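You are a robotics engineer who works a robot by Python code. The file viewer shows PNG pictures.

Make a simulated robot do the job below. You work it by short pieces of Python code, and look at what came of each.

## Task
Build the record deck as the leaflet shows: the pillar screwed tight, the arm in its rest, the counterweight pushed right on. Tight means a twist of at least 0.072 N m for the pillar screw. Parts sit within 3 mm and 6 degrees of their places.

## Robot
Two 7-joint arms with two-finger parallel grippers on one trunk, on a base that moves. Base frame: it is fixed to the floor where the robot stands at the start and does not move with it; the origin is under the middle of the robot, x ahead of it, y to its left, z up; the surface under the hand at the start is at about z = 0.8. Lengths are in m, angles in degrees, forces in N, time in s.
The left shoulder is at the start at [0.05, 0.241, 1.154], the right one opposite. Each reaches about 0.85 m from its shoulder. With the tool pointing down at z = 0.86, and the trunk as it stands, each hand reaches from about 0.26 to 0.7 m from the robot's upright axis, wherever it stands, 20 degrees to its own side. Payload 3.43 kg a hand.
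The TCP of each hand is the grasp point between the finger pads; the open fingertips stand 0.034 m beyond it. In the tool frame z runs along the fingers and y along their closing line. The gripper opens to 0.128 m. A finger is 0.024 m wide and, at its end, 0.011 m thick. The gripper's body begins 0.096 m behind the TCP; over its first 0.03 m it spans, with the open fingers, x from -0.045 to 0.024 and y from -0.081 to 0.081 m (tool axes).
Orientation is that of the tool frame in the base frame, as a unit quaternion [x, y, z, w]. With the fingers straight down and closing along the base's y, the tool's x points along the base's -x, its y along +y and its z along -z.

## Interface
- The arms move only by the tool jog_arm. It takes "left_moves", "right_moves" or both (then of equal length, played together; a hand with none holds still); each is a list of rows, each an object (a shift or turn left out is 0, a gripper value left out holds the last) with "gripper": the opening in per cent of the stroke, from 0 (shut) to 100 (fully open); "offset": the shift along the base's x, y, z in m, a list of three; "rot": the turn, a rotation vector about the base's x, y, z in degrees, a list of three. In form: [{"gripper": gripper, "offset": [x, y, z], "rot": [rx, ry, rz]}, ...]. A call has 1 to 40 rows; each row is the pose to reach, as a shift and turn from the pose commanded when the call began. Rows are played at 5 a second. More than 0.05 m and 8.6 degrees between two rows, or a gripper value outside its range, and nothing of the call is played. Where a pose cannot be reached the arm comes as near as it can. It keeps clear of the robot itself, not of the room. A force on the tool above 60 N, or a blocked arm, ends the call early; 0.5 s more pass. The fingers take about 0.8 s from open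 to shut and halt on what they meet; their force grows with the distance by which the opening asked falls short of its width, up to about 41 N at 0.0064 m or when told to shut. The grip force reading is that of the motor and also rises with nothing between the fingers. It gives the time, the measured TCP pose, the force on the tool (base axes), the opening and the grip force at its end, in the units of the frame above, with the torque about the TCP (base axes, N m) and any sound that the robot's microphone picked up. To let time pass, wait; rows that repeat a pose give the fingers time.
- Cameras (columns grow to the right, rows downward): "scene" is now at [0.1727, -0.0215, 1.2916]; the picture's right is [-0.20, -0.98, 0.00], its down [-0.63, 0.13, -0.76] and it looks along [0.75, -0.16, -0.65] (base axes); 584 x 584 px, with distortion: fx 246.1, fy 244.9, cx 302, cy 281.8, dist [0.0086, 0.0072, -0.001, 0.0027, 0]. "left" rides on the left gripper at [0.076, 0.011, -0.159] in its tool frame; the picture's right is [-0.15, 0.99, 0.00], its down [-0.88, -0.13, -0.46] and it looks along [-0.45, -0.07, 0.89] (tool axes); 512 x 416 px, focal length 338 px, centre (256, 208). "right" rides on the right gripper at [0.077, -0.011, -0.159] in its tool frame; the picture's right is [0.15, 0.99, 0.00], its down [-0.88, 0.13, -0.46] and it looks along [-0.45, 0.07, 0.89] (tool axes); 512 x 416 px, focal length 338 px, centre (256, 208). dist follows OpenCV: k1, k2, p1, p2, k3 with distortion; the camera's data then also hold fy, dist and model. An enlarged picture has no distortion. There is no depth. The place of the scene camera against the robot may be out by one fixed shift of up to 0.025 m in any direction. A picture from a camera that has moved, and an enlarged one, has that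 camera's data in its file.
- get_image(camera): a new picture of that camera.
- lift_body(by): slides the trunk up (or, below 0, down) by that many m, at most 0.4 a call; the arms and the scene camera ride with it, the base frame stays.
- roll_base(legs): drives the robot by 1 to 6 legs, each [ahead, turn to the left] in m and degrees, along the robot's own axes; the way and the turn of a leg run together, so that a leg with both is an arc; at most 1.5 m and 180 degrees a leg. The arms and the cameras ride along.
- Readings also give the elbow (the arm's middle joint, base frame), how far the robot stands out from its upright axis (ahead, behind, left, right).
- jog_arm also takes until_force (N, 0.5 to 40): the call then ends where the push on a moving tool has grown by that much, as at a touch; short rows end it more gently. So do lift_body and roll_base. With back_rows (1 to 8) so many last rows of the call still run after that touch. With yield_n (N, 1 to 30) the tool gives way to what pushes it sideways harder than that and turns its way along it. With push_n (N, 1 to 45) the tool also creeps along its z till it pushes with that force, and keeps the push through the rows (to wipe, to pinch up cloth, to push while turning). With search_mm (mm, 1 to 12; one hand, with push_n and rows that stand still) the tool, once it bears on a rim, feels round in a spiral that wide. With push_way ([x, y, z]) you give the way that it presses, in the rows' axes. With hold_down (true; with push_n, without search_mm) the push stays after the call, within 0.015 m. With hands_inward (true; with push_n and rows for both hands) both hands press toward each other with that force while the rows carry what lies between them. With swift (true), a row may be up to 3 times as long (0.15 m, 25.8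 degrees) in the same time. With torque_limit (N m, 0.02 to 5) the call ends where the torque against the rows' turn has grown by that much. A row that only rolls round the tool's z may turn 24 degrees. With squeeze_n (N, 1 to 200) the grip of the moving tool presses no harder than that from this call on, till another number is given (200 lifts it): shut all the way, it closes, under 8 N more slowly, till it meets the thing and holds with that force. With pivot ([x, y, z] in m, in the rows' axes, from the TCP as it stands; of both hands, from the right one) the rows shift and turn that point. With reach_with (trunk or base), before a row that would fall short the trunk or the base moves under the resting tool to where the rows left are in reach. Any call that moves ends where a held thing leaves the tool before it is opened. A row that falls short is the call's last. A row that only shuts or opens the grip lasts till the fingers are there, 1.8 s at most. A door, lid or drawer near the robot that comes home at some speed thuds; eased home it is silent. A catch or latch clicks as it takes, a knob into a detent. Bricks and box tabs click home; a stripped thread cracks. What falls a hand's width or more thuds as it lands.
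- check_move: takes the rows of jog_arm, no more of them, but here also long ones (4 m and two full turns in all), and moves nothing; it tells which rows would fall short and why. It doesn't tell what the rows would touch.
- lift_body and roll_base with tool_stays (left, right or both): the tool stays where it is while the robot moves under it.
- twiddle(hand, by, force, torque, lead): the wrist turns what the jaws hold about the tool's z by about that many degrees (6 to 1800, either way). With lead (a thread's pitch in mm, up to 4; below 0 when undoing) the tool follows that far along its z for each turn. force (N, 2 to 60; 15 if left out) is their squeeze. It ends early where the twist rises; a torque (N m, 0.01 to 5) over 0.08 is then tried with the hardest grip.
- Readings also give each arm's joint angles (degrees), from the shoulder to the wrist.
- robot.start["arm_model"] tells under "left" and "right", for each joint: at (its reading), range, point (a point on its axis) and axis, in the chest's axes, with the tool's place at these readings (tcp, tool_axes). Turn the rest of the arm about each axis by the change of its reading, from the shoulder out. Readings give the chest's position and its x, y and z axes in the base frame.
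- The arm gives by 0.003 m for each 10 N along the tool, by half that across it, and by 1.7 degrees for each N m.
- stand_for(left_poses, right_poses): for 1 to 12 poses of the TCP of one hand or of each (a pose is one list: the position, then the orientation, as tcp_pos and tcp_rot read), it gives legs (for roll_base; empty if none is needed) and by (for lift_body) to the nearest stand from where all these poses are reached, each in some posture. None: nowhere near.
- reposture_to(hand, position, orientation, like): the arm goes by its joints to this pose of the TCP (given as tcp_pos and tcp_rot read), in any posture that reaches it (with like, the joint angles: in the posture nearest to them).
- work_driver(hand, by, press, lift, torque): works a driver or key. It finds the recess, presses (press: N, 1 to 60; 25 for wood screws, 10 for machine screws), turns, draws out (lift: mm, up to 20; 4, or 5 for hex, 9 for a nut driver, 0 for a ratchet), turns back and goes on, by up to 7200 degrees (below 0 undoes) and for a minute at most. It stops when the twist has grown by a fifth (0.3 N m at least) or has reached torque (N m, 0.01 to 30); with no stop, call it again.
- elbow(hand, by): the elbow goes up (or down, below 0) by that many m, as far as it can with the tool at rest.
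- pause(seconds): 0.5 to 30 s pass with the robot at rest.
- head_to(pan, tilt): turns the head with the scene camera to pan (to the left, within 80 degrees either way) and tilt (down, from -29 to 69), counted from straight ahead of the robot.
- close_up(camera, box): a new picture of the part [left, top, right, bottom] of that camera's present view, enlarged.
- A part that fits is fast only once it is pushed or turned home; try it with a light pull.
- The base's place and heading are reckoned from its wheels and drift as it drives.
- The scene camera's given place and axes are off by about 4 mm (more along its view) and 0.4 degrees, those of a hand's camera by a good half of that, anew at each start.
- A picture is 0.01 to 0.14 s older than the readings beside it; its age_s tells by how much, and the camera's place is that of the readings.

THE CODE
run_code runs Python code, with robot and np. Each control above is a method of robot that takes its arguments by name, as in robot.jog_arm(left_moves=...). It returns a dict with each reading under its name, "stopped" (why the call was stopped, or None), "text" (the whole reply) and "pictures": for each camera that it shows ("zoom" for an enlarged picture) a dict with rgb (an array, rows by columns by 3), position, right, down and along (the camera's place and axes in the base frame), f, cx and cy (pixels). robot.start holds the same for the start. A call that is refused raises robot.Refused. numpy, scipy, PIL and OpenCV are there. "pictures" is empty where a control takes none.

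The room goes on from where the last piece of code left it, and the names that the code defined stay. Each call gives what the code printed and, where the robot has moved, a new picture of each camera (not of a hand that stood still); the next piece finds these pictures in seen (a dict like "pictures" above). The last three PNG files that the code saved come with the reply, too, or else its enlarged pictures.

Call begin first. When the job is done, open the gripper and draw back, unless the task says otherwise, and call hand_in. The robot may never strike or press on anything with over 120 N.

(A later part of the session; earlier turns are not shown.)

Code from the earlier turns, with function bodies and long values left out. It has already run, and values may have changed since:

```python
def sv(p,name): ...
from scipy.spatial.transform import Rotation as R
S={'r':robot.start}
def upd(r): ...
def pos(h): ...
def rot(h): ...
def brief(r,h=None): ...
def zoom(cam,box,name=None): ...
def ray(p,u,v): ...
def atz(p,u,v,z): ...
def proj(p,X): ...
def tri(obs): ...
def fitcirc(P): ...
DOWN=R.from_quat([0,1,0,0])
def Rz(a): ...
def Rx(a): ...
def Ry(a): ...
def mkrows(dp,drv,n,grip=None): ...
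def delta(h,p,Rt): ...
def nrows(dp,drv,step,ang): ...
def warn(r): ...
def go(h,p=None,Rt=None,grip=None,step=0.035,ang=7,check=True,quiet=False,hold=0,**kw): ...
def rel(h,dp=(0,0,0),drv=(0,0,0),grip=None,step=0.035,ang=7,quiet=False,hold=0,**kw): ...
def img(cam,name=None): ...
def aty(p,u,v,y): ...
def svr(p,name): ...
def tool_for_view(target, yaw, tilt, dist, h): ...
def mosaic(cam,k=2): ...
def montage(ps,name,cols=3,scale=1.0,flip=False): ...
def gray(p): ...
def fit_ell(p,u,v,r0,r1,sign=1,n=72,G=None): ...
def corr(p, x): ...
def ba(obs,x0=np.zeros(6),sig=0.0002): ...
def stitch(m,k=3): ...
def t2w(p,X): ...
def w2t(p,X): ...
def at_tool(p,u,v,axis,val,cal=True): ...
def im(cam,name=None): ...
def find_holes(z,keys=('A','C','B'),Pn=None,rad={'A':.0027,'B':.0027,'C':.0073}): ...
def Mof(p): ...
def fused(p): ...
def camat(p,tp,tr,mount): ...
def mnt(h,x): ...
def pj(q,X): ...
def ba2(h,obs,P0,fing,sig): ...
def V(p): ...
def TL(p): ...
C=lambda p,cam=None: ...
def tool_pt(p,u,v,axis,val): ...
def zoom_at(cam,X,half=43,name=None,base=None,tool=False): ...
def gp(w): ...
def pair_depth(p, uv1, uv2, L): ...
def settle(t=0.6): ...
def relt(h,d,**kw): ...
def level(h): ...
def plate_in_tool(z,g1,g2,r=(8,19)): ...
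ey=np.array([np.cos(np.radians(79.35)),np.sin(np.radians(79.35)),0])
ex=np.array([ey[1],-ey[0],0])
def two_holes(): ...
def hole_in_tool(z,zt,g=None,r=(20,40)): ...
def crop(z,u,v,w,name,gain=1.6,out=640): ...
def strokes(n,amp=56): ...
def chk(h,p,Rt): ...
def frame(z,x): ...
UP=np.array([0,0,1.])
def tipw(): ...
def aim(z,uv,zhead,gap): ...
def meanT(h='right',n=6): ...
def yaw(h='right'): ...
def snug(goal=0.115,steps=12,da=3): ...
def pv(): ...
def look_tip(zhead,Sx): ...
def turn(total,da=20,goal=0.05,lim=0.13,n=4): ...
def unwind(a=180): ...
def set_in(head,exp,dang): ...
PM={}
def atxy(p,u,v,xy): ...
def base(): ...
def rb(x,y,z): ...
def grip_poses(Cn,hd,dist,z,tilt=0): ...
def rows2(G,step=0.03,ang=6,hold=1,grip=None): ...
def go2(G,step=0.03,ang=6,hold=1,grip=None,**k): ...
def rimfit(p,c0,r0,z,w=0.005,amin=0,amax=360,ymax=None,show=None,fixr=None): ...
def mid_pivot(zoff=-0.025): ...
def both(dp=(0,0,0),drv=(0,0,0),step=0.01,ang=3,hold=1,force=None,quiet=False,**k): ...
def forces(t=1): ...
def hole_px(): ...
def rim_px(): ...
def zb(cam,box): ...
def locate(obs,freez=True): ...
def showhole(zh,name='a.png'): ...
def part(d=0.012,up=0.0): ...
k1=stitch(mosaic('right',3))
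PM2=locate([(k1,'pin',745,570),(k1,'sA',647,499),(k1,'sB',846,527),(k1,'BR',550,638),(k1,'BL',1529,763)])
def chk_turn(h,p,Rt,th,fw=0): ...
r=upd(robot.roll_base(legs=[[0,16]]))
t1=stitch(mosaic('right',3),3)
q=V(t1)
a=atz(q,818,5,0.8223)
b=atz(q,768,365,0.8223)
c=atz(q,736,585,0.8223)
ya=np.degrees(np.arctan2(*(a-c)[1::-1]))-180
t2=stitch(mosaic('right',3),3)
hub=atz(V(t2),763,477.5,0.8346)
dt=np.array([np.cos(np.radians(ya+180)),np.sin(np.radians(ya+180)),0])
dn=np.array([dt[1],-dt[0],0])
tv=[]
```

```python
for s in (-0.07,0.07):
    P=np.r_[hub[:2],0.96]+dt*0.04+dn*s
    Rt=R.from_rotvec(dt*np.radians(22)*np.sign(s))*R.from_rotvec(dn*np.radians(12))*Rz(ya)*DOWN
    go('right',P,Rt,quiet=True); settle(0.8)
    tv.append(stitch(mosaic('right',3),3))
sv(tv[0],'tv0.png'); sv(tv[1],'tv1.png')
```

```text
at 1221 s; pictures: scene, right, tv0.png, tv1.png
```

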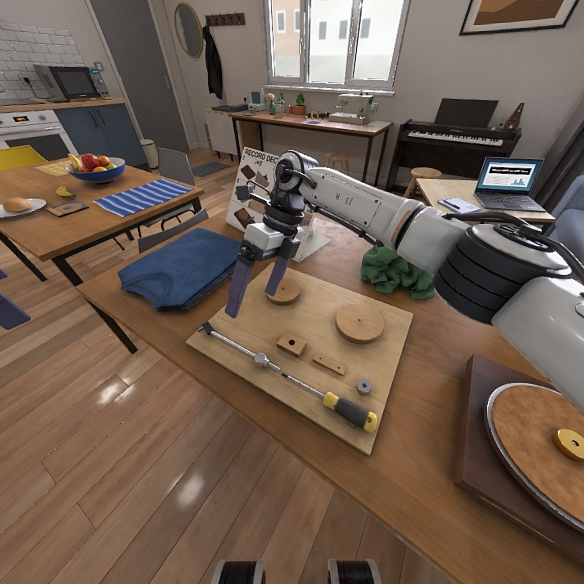

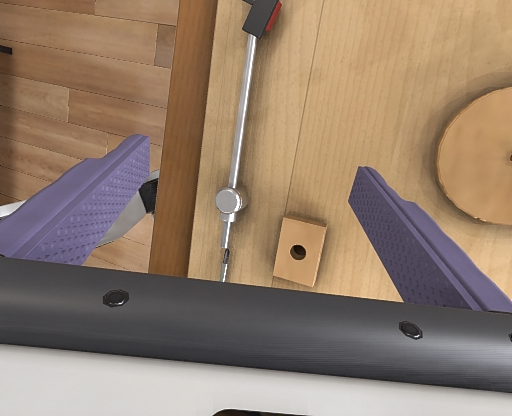

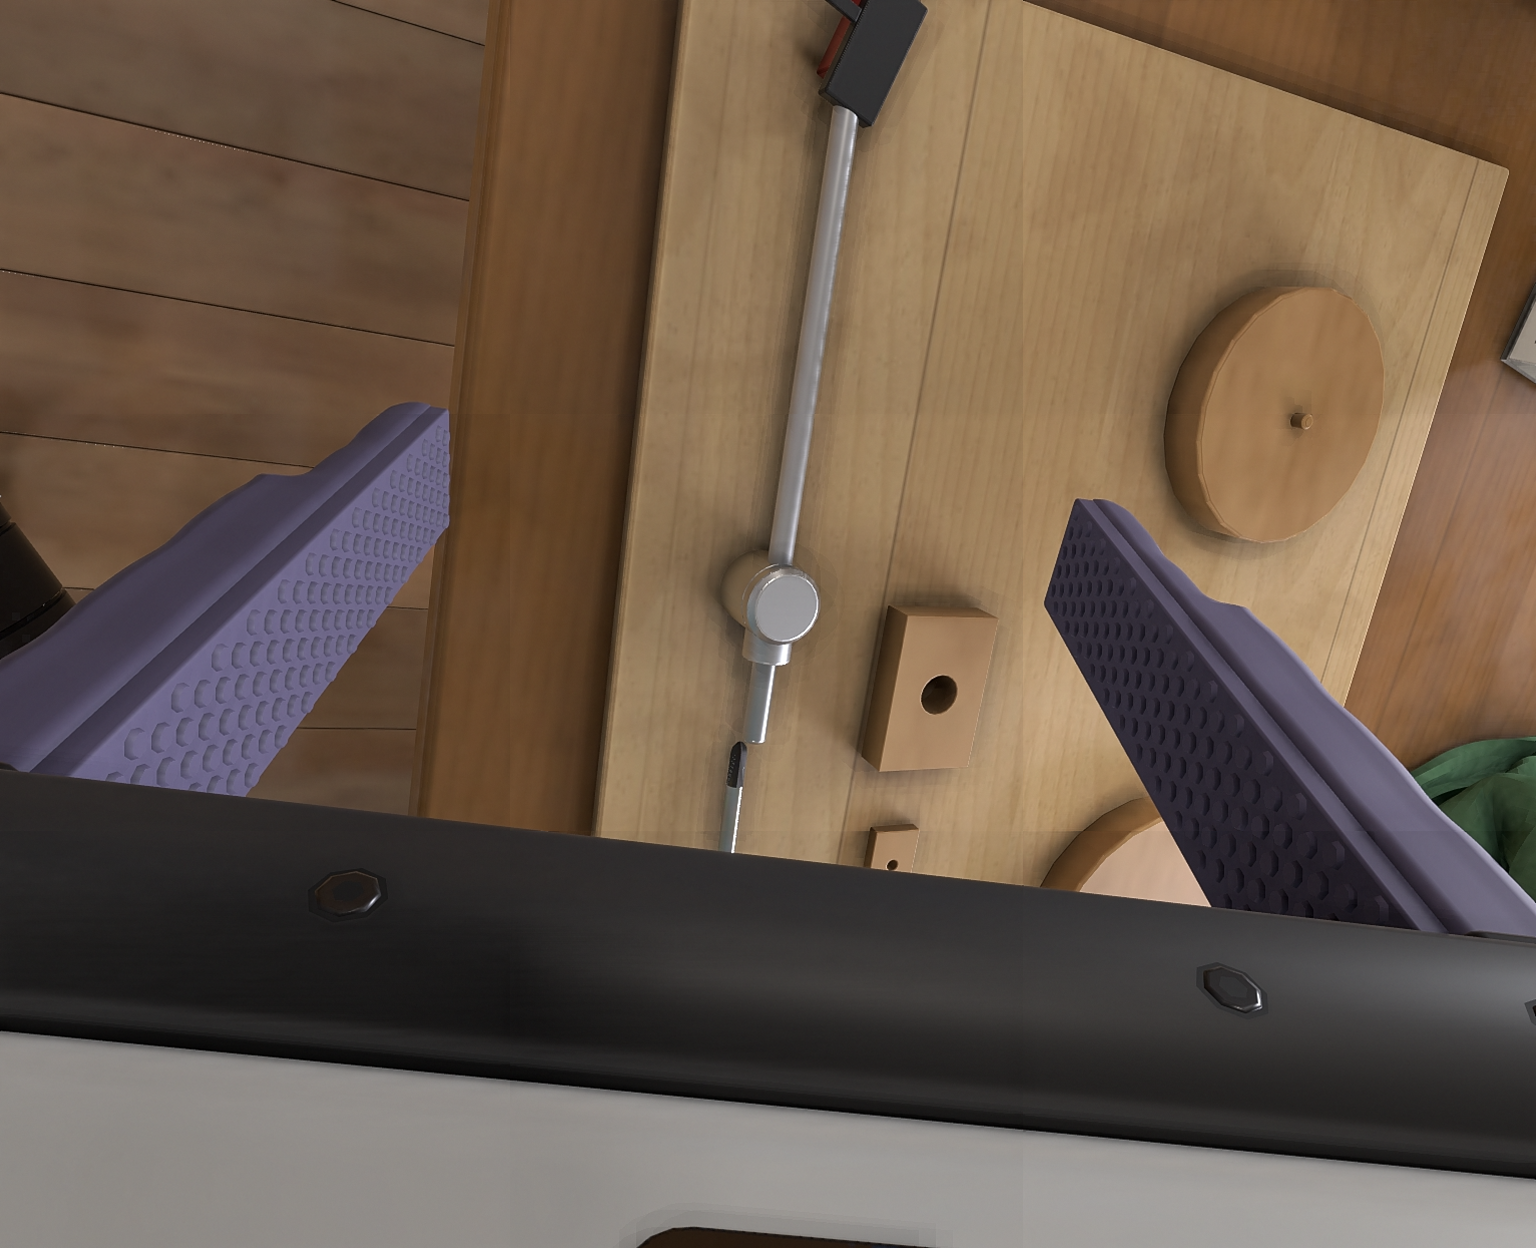

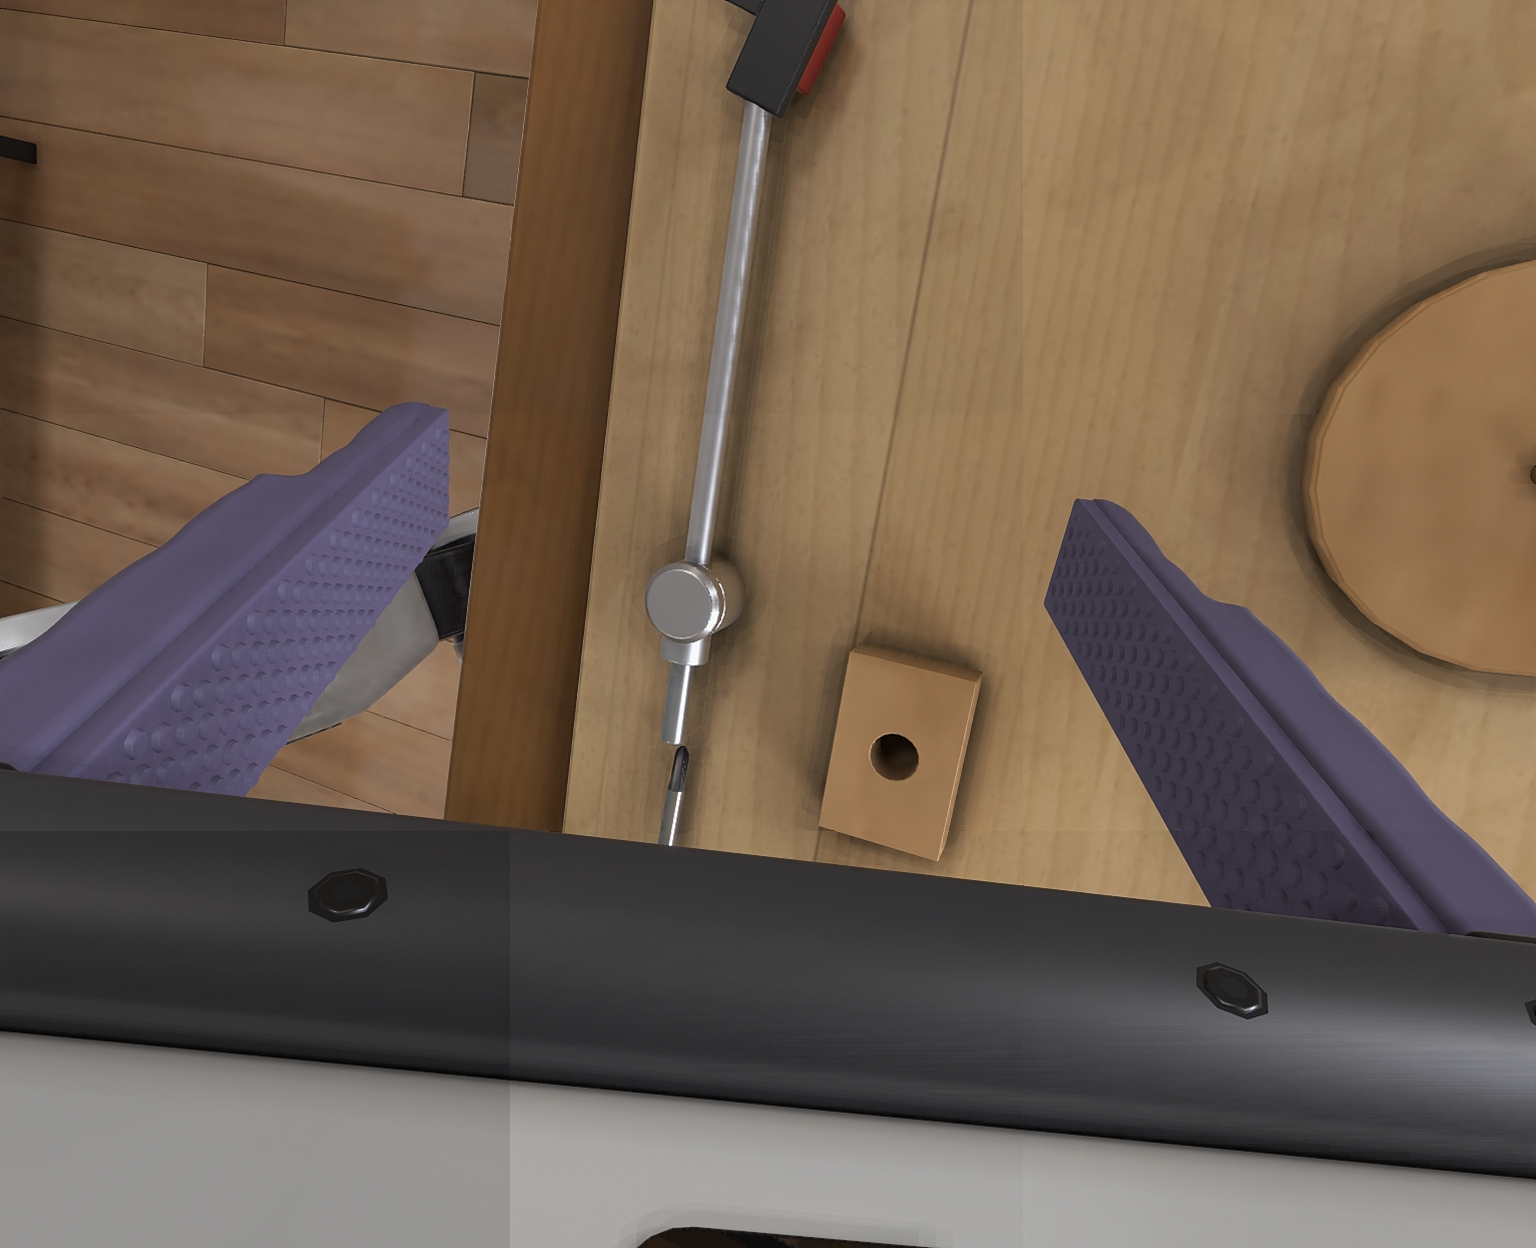

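```python
q0,q1=V(tv[0]),V(tv[1])
for nm,a,b in [('hubtop',(786,607),(680,603)),('tube@head',(846,115),(756,113)),('tube@hub',(782,560),(698,560)),('stubend',(755,741),(673,742)),('collarface',(763,664),(680,665)),('drvtip',(741,742),(683,747)),('hs corner',(870,123),(779,116)),('hs corner2',(826,92),(727,89))]:
    print(nm,tri([(q0,*a),(q1,*b)]))
```

```text
hubtop (array([0.5484, 0.2036, 0.8332]), [0.73, 0.73])
tube@head (array([0.5704, 0.3467, 0.8246]), [0.16, 0.16])
tube@hub (array([0.5509, 0.2164, 0.8243]), [0.52, 0.52])
stubend (array([0.5411, 0.1541, 0.8244]), [0.7, 0.7])
collarface (array([0.5442, 0.1813, 0.8243]), [0.4, 0.4])
drvtip (array([0.5402, 0.1491, 0.8141]), [0.47, 0.47])
hs corner (array([0.5778, 0.345 , 0.8257]), [0.25, 0.25])
hs corner2 (array([0.5626, 0.3524, 0.8273]), [0.74, 0.74])
at 1221 s; pictures: none, as the robot has not moved
```

```python
go('right',np.r_[hub[:2],0.92],Rz(ya)*DOWN,grip=gp(0.045),quiet=True); settle(0.5)
go('right',np.r_[hub[:2],0.875],Rz(ya)*DOWN,quiet=True); settle(0.6)
z=zoom_at('right',hub,60); 
u,v=proj(V(z),hub); e=fit_ell(z,u,v,40,62,sign=0); print(u,v,e)
hb=atz(V(z),e[0],e[1],0.834); print(hb, w2t(z,hb))
sv(z,'z.png')
```

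```text
255.99241240360436 208.3448908089485 (243.2218780517578, 208.97523498535156, (100.66983032226562, 120.42639923095703), 30)
[0.5461 0.2041 0.834 ] [-0.      0.      0.0402]
at 1224 s; pictures: scene, right, z.png
```

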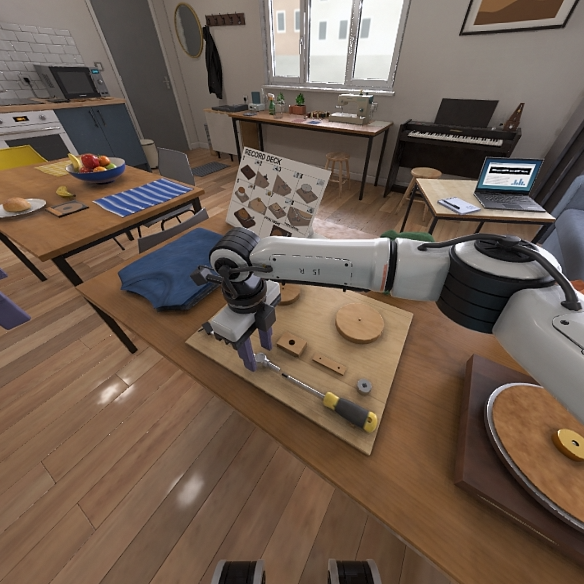

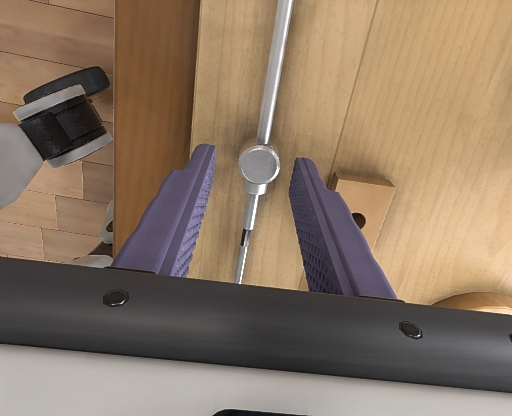

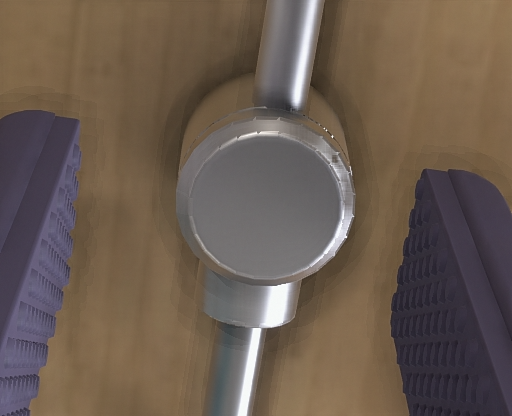

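```python
e=fit_ell(z,266,207,64,82,sign=0); print(e)
hb=atz(V(z),e[0],e[1],0.834); ht=w2t(z,hb); print(hb, ht)
d=rot('right').apply([ht[0],ht[1],0]); d[2]=0.8465-pos('right')[2]
rel('right',d,step=0.006,until_force=4); settle(0.6); brief(S['r'],'right')
z=zoom_at('right',hb,60); sv(z,'z.png')
u,v=proj(V(z),hb); e=fit_ell(z,u,v,74,94,sign=0); print(u,v,e); print(w2t(z,atz(V(z),e[0],e[1],0.834)))
```

```text
(264.7720947265625, 207.37046813964844, (143.4326934814453, 152.5606689453125), 43)
[0.5492 0.2043 0.834 ] [0.0007 0.0031 0.0402]
right pos [0.5473, 0.2039, 0.8461] rot [0.758, 0.652, 0.0, -0.001] F [-0.2, -1.0, 0.0] T [-0.01, 0.01, 0.0] w 0.0451 gf 0.0
stopped None t 1225.9
right pos [0.5473, 0.2039, 0.8463] rot [0.758, 0.652, 0.0, -0.001] F [0.9, -0.2, 0.1] T [-0.01, 0.02, -0.02] w 0.0451 gf 0.2
stopped None t 1226.5
254.49804224242084 207.4868504779107 (250.77174377441406, 208.7113037109375, (180.02093505859375, 182.97479248046875), 27)
[0.0005 0.0014 0.0123]
at 1227 s; pictures: scene, right, z.png
```

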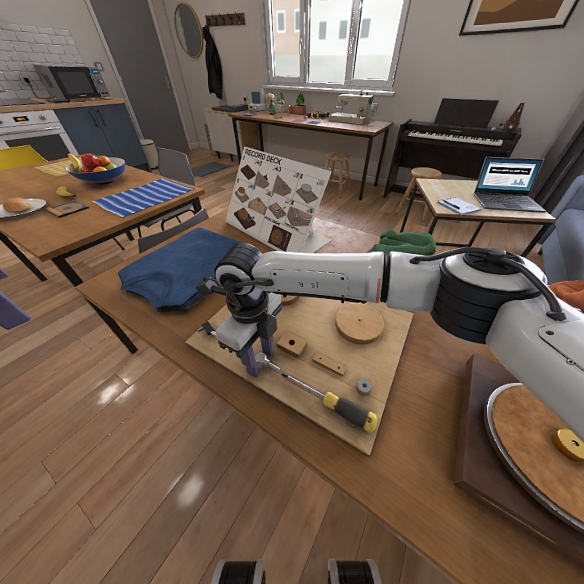

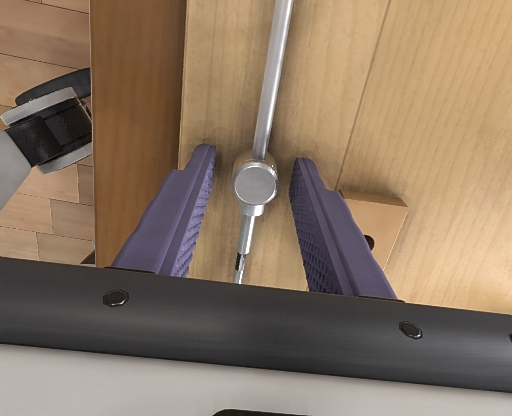

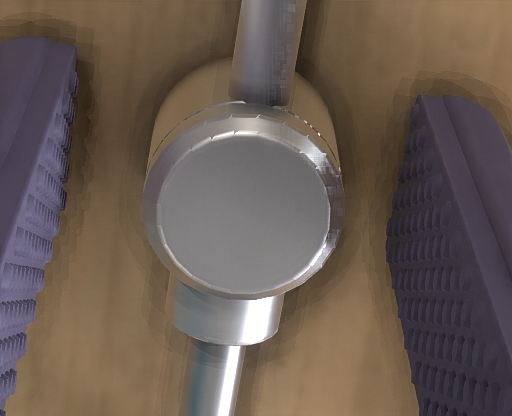

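```python
print(w2t(z,atz(V(z),245,213,0.834)))
rel('right',grip=gp(0.032),hold=2,quiet=True)
rel('right',grip=0,squeeze_n=12,hold=3)
rel('right',grip=0,squeeze_n=35,hold=3)
g0=stitch(mosaic('right',3),3)
rel('right',[0,0,0.015],step=0.004); settle(0.6); brief(S['r'],'right')
g1=stitch(mosaic('right',3),3); sv(g1,'g1.png')
montage([g0['rgb'][:830,512:1024],g1['rgb'][:830,512:1024]],'cmp.png',cols=2)
```

```text
[-0.0002  0.0007  0.0123]
right pos [0.5474, 0.2039, 0.8463] rot [0.758, 0.652, 0.0, -0.001] F [0.1, 0.3, -0.6] T [0.01, -0.01, -0.02] w 0.0255 gf 10.2
stopped None t 1229.3
right pos [0.5474, 0.2039, 0.8463] rot [0.757, 0.653, 0.0, 0.0] F [0.3, 0.8, 0.2] T [0.02, 0.01, 0.02] w 0.0256 gf 30.9
stopped None t 1230.2
right pos [0.5494, 0.2031, 0.8615] rot [0.758, 0.652, -0.001, 0.0] F [-0.3, 0.3, -1.7] T [-0.05, 0.03, 0.0] w 0.0256 gf 31.3
stopped None t 1231.4
right pos [0.5495, 0.2032, 0.8614] rot [0.758, 0.652, -0.001, 0.0] F [0.1, 0.0, -0.8] T [-0.03, 0.02, 0.0] w 0.0256 gf 30.7
stopped None t 1232.0
at 1232 s; pictures: scene, right, g1.png, cmp.png
```

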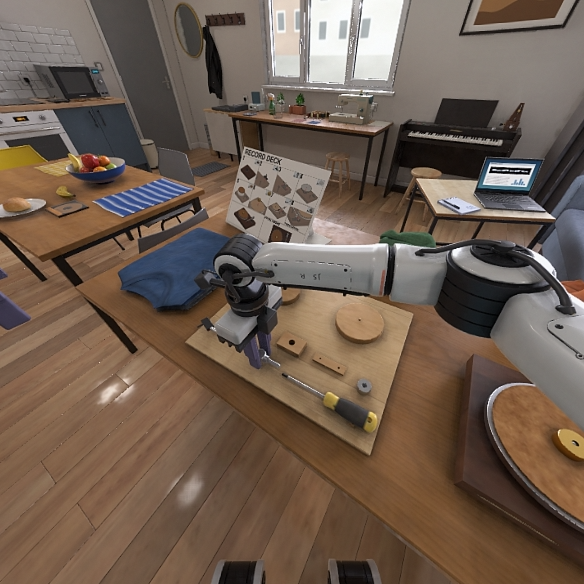

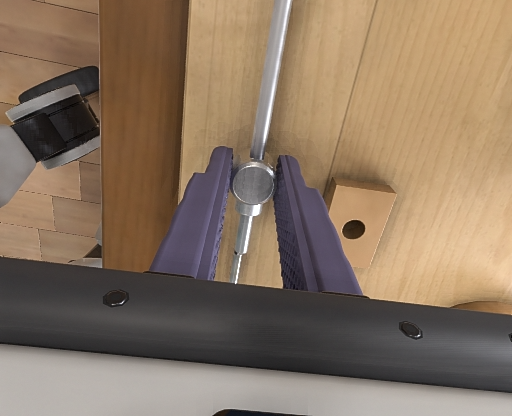

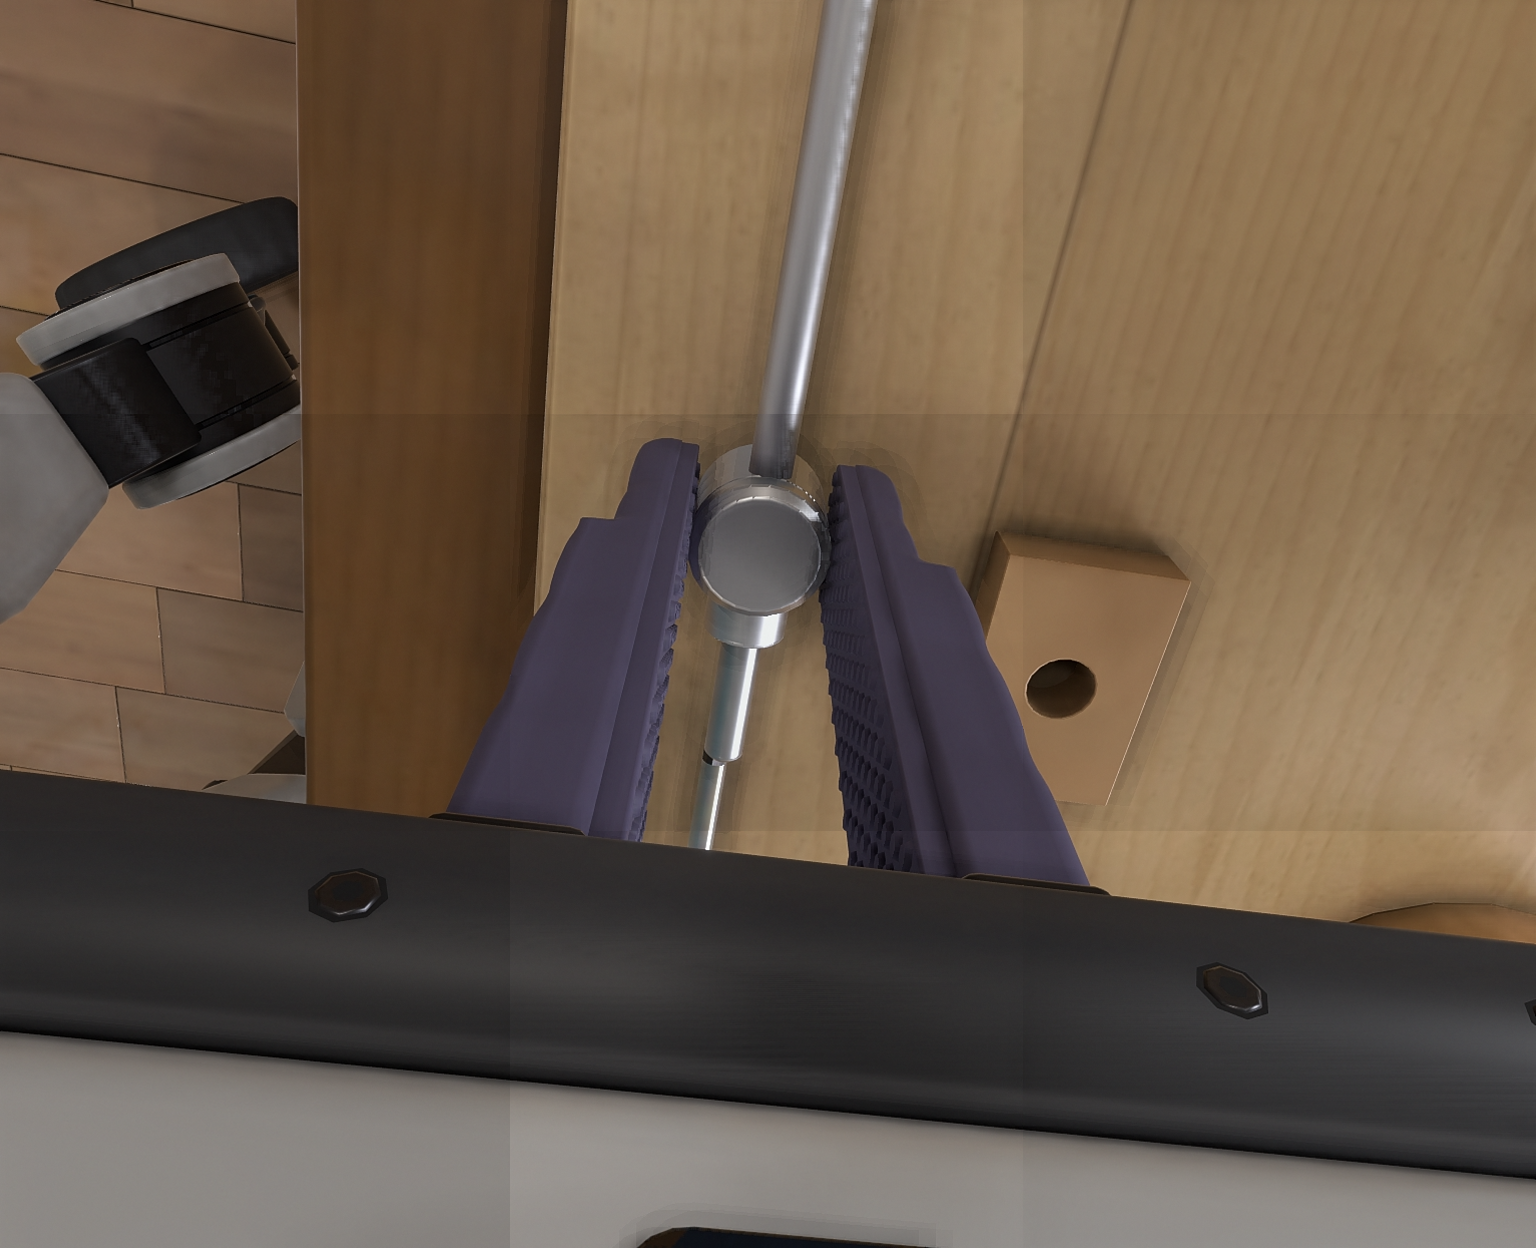

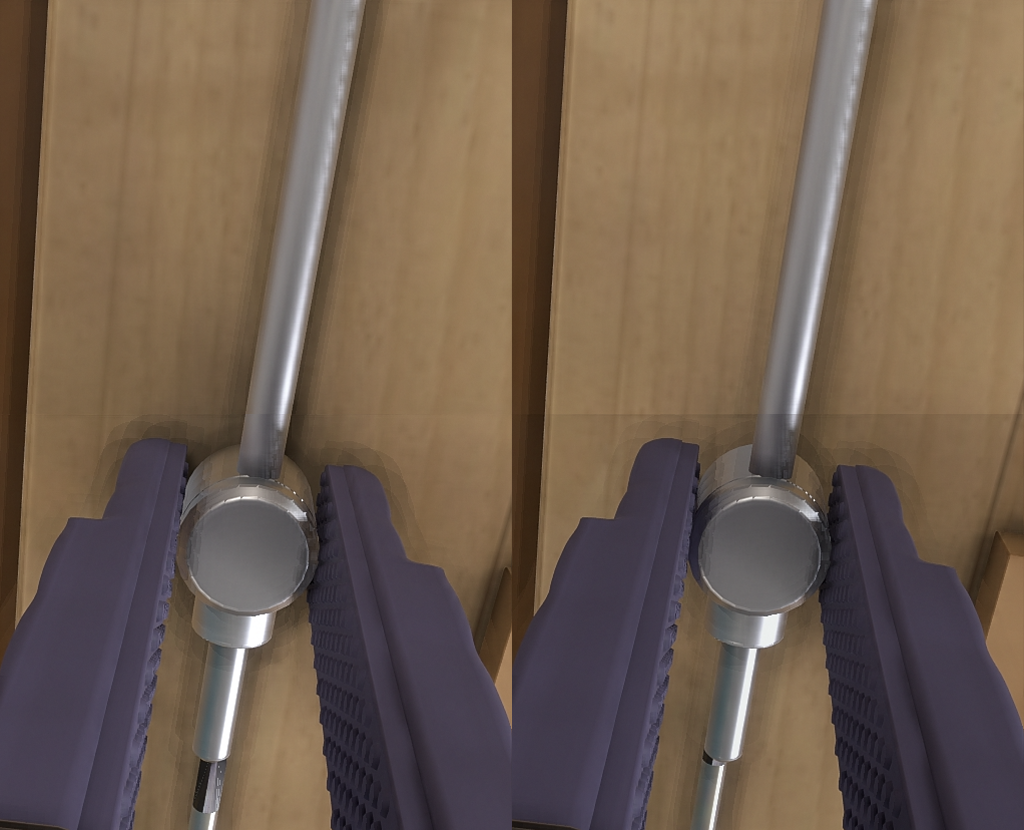

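```python
print('hub in tool',tool_pt(g1,760,553,2,0.0123))
for uv in [(849,5),(772,470),(724,755)]: print(tool_pt(g1,*uv,2,0.0228))
go('right',np.r_[pos('right')[:2],0.99],None,step=0.02)
pin=PM2['pin']
def Rpl(al): 
    a=np.radians(al); return frame(ex*np.sin(a)-UP*np.cos(a),-ex*np.cos(a)-UP*np.sin(a))
def Rpk(al,d=None):
    d=ey if d is None else d
    a=np.radians(al); return frame(d*np.cos(a)-UP*np.sin(a),UP)
cw=np.array([0.5742,-0.022,0.8153])
for th in (-16,-24,-32):
    print('heading',21.2+th)
    print(' arm',chk_turn('right',np.r_[pin[:2],0.912],Rz(-10.6)*DOWN,th)[:260])
    for al in (35,45):
        Rt=Rpl(al); P=np.r_[pin[:2],0.8895]+ex*0.06-Rt.apply([0,0,0.025])
        print(' place',al,chk_turn('right',P,Rt,th)[:260])
        Rt=Rpk(al); P=cw-Rt.apply([0,0,0.032])
        print(' pick',al,chk_turn('right',P,Rt,th)[:260])
```

```text
hub in tool [-0.     -0.0001  0.0123]
[0.0859 0.0009 0.0228]
[0.0122 0.0003 0.0228]
[-0.0515 -0.0004  0.0228]
right pos [0.5493, 0.2037, 0.991] rot [0.758, 0.652, -0.001, 0.0] F [0.1, 0.5, 0.1] T [-0.11, 0.0, 0.0] w 0.0256 gf 31.1
stopped None t 1233.8
heading 5.199999999999999
 arm every row is in reach
 place 35 every row is in reach
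 pick 35 every row is in reach
 place 45 every row is in reach
 pick 45 every row is in reach
heading -2.8000000000000007
 arm every row is in reach
 place 35 every row is in reach
 pick 35 every row is in reach
 place 45 every row is in reach
 pick 45 every row is in reach
heading -10.8
 arm every row is in reach
 place 35 every row is in reach
 pick 35 every row is in reach
 place 45 every row is in reach
 pick 45 every row is in reach
at 1234 s; pictures: scene, right
```

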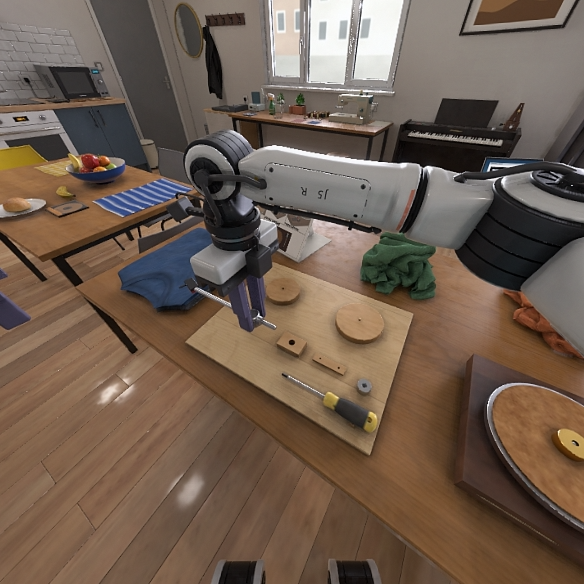

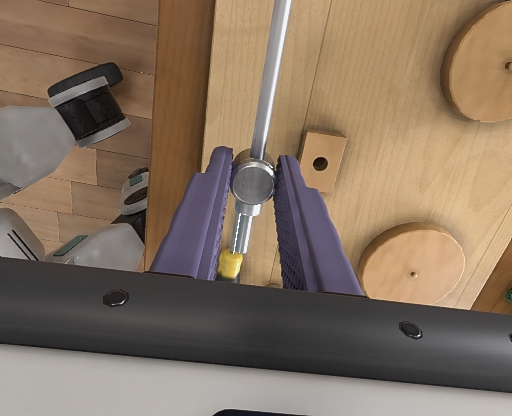

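```python
go('right',rb(0.45,-0.05,1.0),Rz(-55)*DOWN,step=0.03,ang=6)
r=upd(robot.roll_base(legs=[[0,-26]])); print(r['stopped'],base()); brief(r,'right')
upd(robot.head_to(pan=-35,tilt=42))
go('right',np.r_[pin[:2],1.0]+ex*0.0+ey*0.10,Rz(-10.6)*DOWN,step=0.03,ang=6)
settle(0.6); print(S['r']['right_joint angles'])
```

```text
right pos [0.5919, 0.0844, 0.9989] rot [0.462, 0.887, 0.002, -0.001] F [0.4, -0.3, -1.7] T [-0.09, 0.0, -0.02] w 0.0256 gf 31.3
stopped None t 1235.9
None (array([ 0.1538, -0.031 ]), np.float64(-5.687218973762803))
right pos [0.5972, -0.1253, 0.9997] rot [0.656, 0.755, 0.002, 0.0] F [-0.8, 0.0, -0.7] T [-0.09, -0.02, -0.03] w 0.0256 gf 31.0
stopped None t 1237.7
right pos [0.6327, -0.3922, 1.0001] rot [0.093, 0.996, 0.0, 0.003] F [0.4, 0.8, 0.4] T [0.0, -0.05, -0.02] w 0.0256 gf 31.2
stopped None t 1242.6
[91.8, 51.0, -80.9, 87.0, -89.6, 100.3, -138.9]
at 1243 s; pictures: scene, right, left
```

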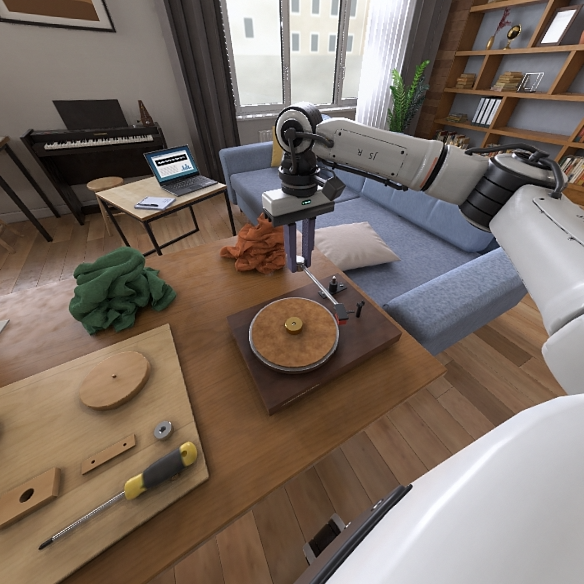

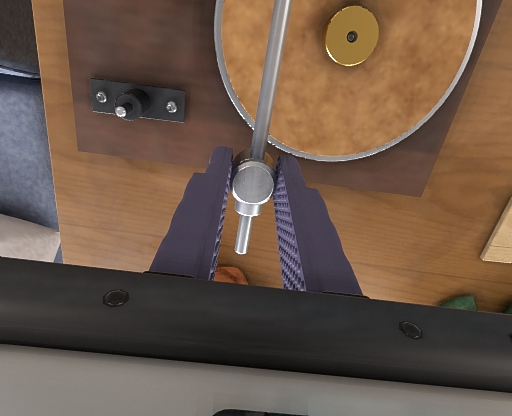

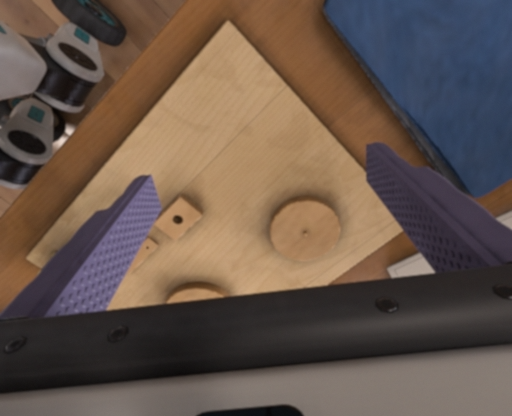

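```python
RA=Rz(-10.6)*DOWN
go('right',np.r_[pin[:2],0.965]+ey*0.045-ex*0.03,RA,step=0.02); settle(0.8)
a1=stitch(mosaic('right',3),3); sv(a1,'a1.png')
go('right',np.r_[pin[:2],0.965]-ey*0.045-ex*0.03,RA,step=0.02); settle(0.8)
a2=stitch(mosaic('right',3),3); sv(a2,'a2.png')
```

```text
right pos [0.5878, -0.4422, 0.965] rot [0.092, 0.996, 0.001, -0.003] F [-0.6, 0.2, -0.9] T [0.0, -0.07, -0.02] w 0.0256 gf 30.9
stopped None t 1244.6
right pos [0.5716, -0.5331, 0.9632] rot [0.093, 0.996, -0.002, 0.001] F [-0.2, 0.0, 0.0] T [-0.03, -0.04, 0.05] w 0.0256 gf 31.4
stopped None t 1246.9
at 1248 s; pictures: scene, right, a1.png, a2.png
```

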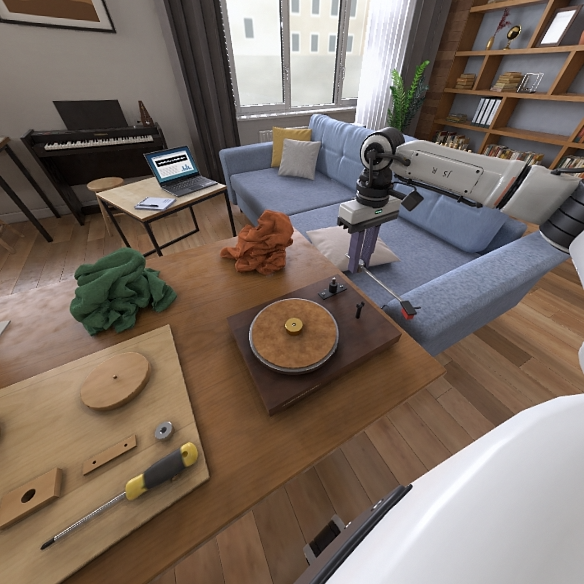

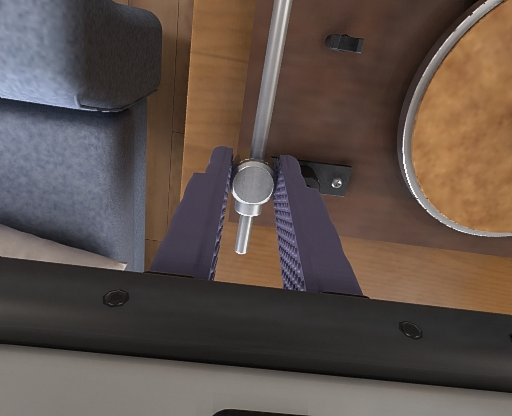

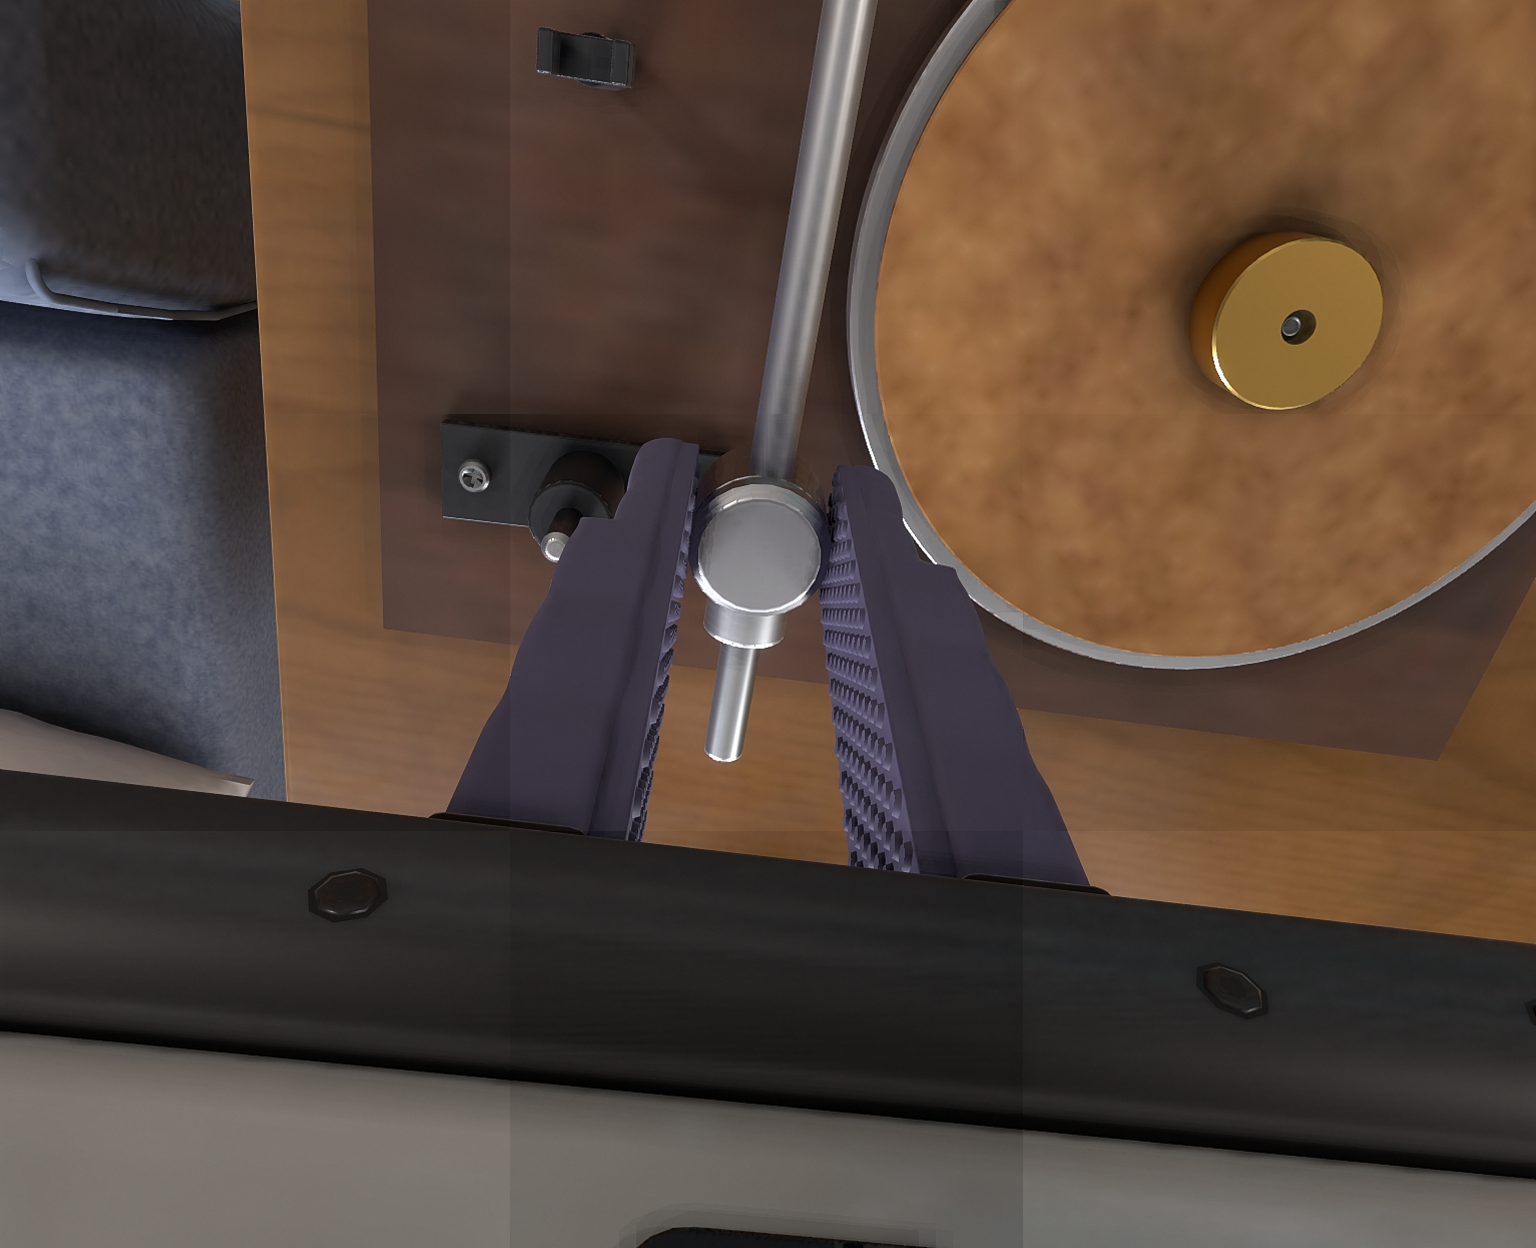

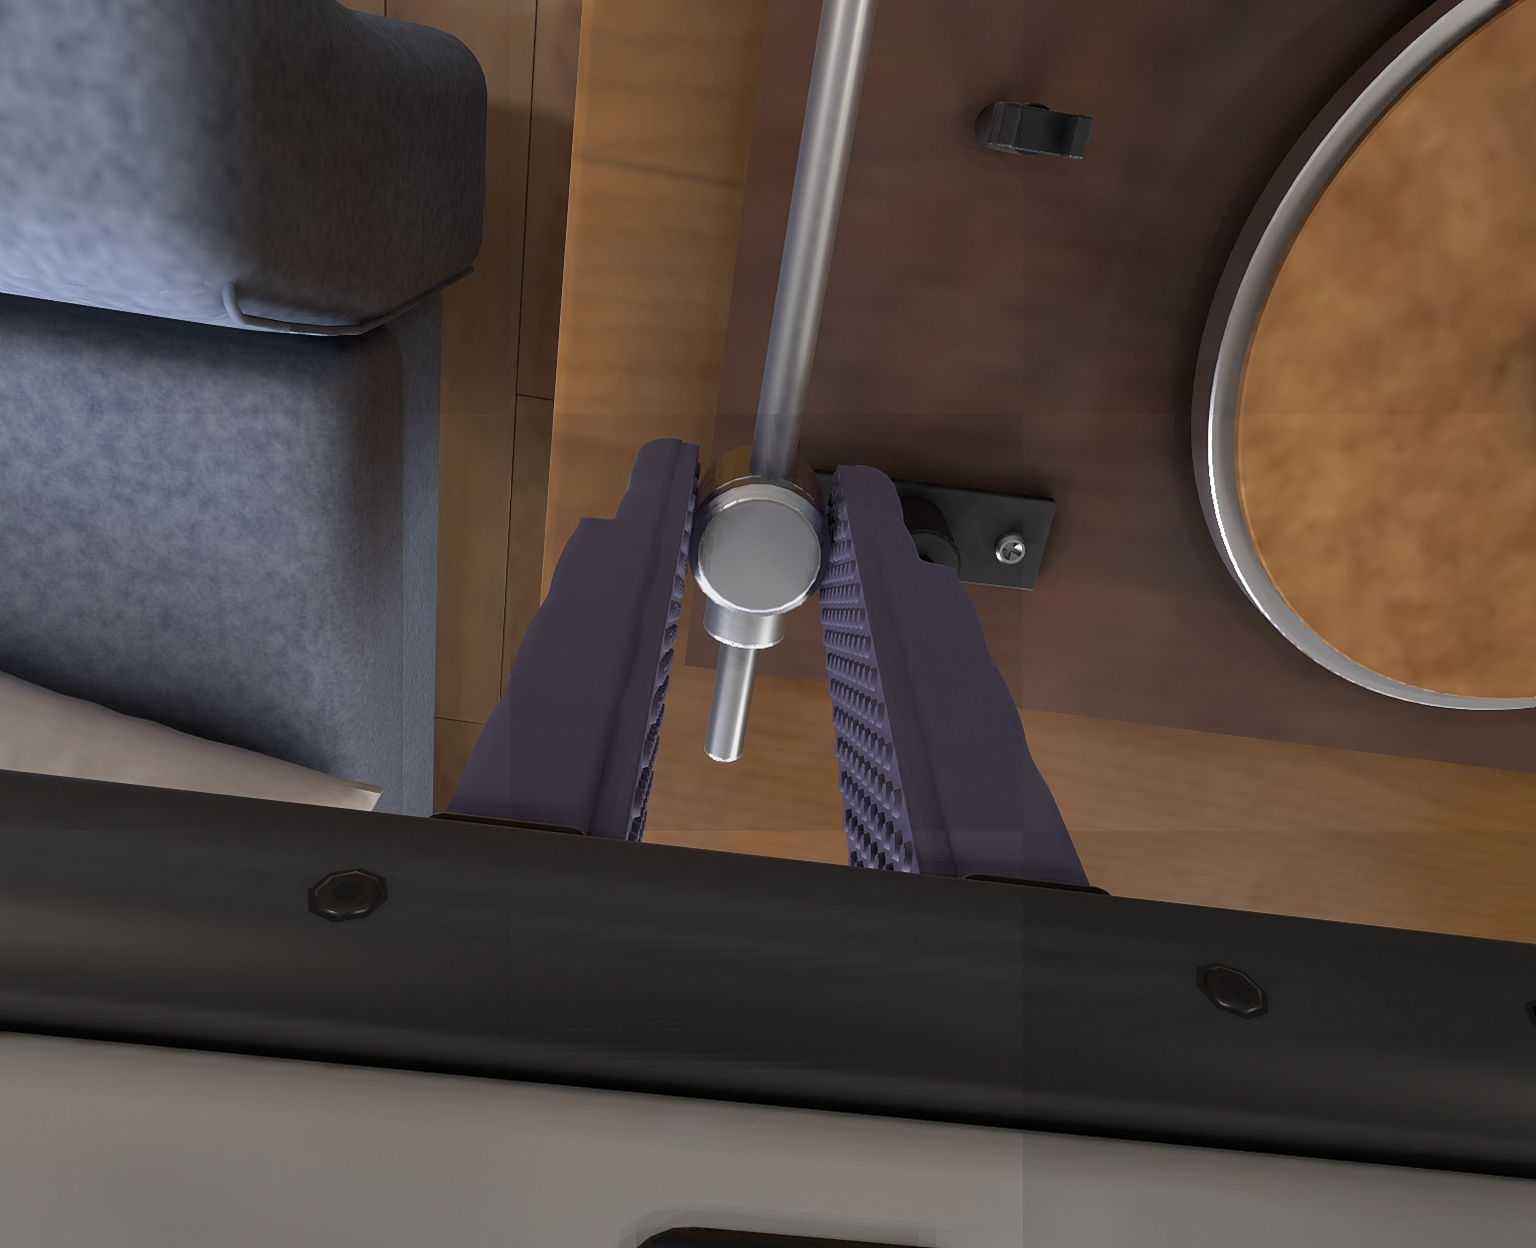

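```python
sh=PM2['pin']-PM['pin']
for nm,uv in dict(pAn=(623,448),pBn=(886,481),pAf=(615,535),pBf=(872,564)).items():
    PM[nm]=atz(V(k1),*uv,0.8485)-sh; print(nm,(PM[nm]-PM['pin'])@np.c_[ex,ey]*1e3)
P3=locate([(a1,'pin',554,547),(a1,'sA',474,477),(a1,'BR',384,627),(a1,'BL',1438,760),(a1,'spin',1292,326),(a1,'pAn',443,421),(a1,'pAf',443,516)])
P4=locate([(a2,'sB',1010,550),(a2,'BR',686,665),(a2,'pBn',1055,501),(a2,'pBf',1032,589)])
print(P3['pin'],P4['pin'])
montage([crop(a1,585,60,58,None,2.2),crop(a2,1035,130,70,None,2.2)],'fk.png',cols=2)
for nm,a,b in [('tineA out near',(538,29),(997,102)),('tineA out far',(537,70),(993,148)),('tineB out near',(629,41),(1092,118)),('tineB out far',(626,84),(1083,158))]:
    print(nm,tri([(V(a1),*a),(V(a2),*b)]))
```

```text
pAn [-13.4636 -38.9625]
pBn [-15.0024  39.3937]
pAf [ 14.3529 -39.0622]
pBf [12.1508 40.559 ]
shift [-0.9561 -0.3228  1.2069] yaw -0.19 res [ 0.63  0.2  -0.66 -0.22 -0.07  0.33  0.13 -0.03 -0.37  0.12  0.36 -0.26
  0.01 -0.2   0.36]
shift [ 0.0463 -0.9433 -0.6913] yaw -0.16 res [ 0.35  0.01 -0.23  0.07 -0.24  0.18  0.12 -0.23 -0.21]
[ 0.6098 -0.4927  0.8941] [ 0.6109 -0.4933  0.8922]
tineA out near (array([ 0.5017, -0.4828,  0.8897]), [0.19, 0.19])
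tineA out far (array([ 0.5094, -0.4836,  0.8926]), [0.72, 0.72])
tineB out near (array([ 0.5049, -0.4647,  0.8941]), [0.46, 0.46])
tineB out far (array([ 0.5122, -0.466 ,  0.8948]), [0.35, 0.35])
at 1248 s; pictures: fk.png
```

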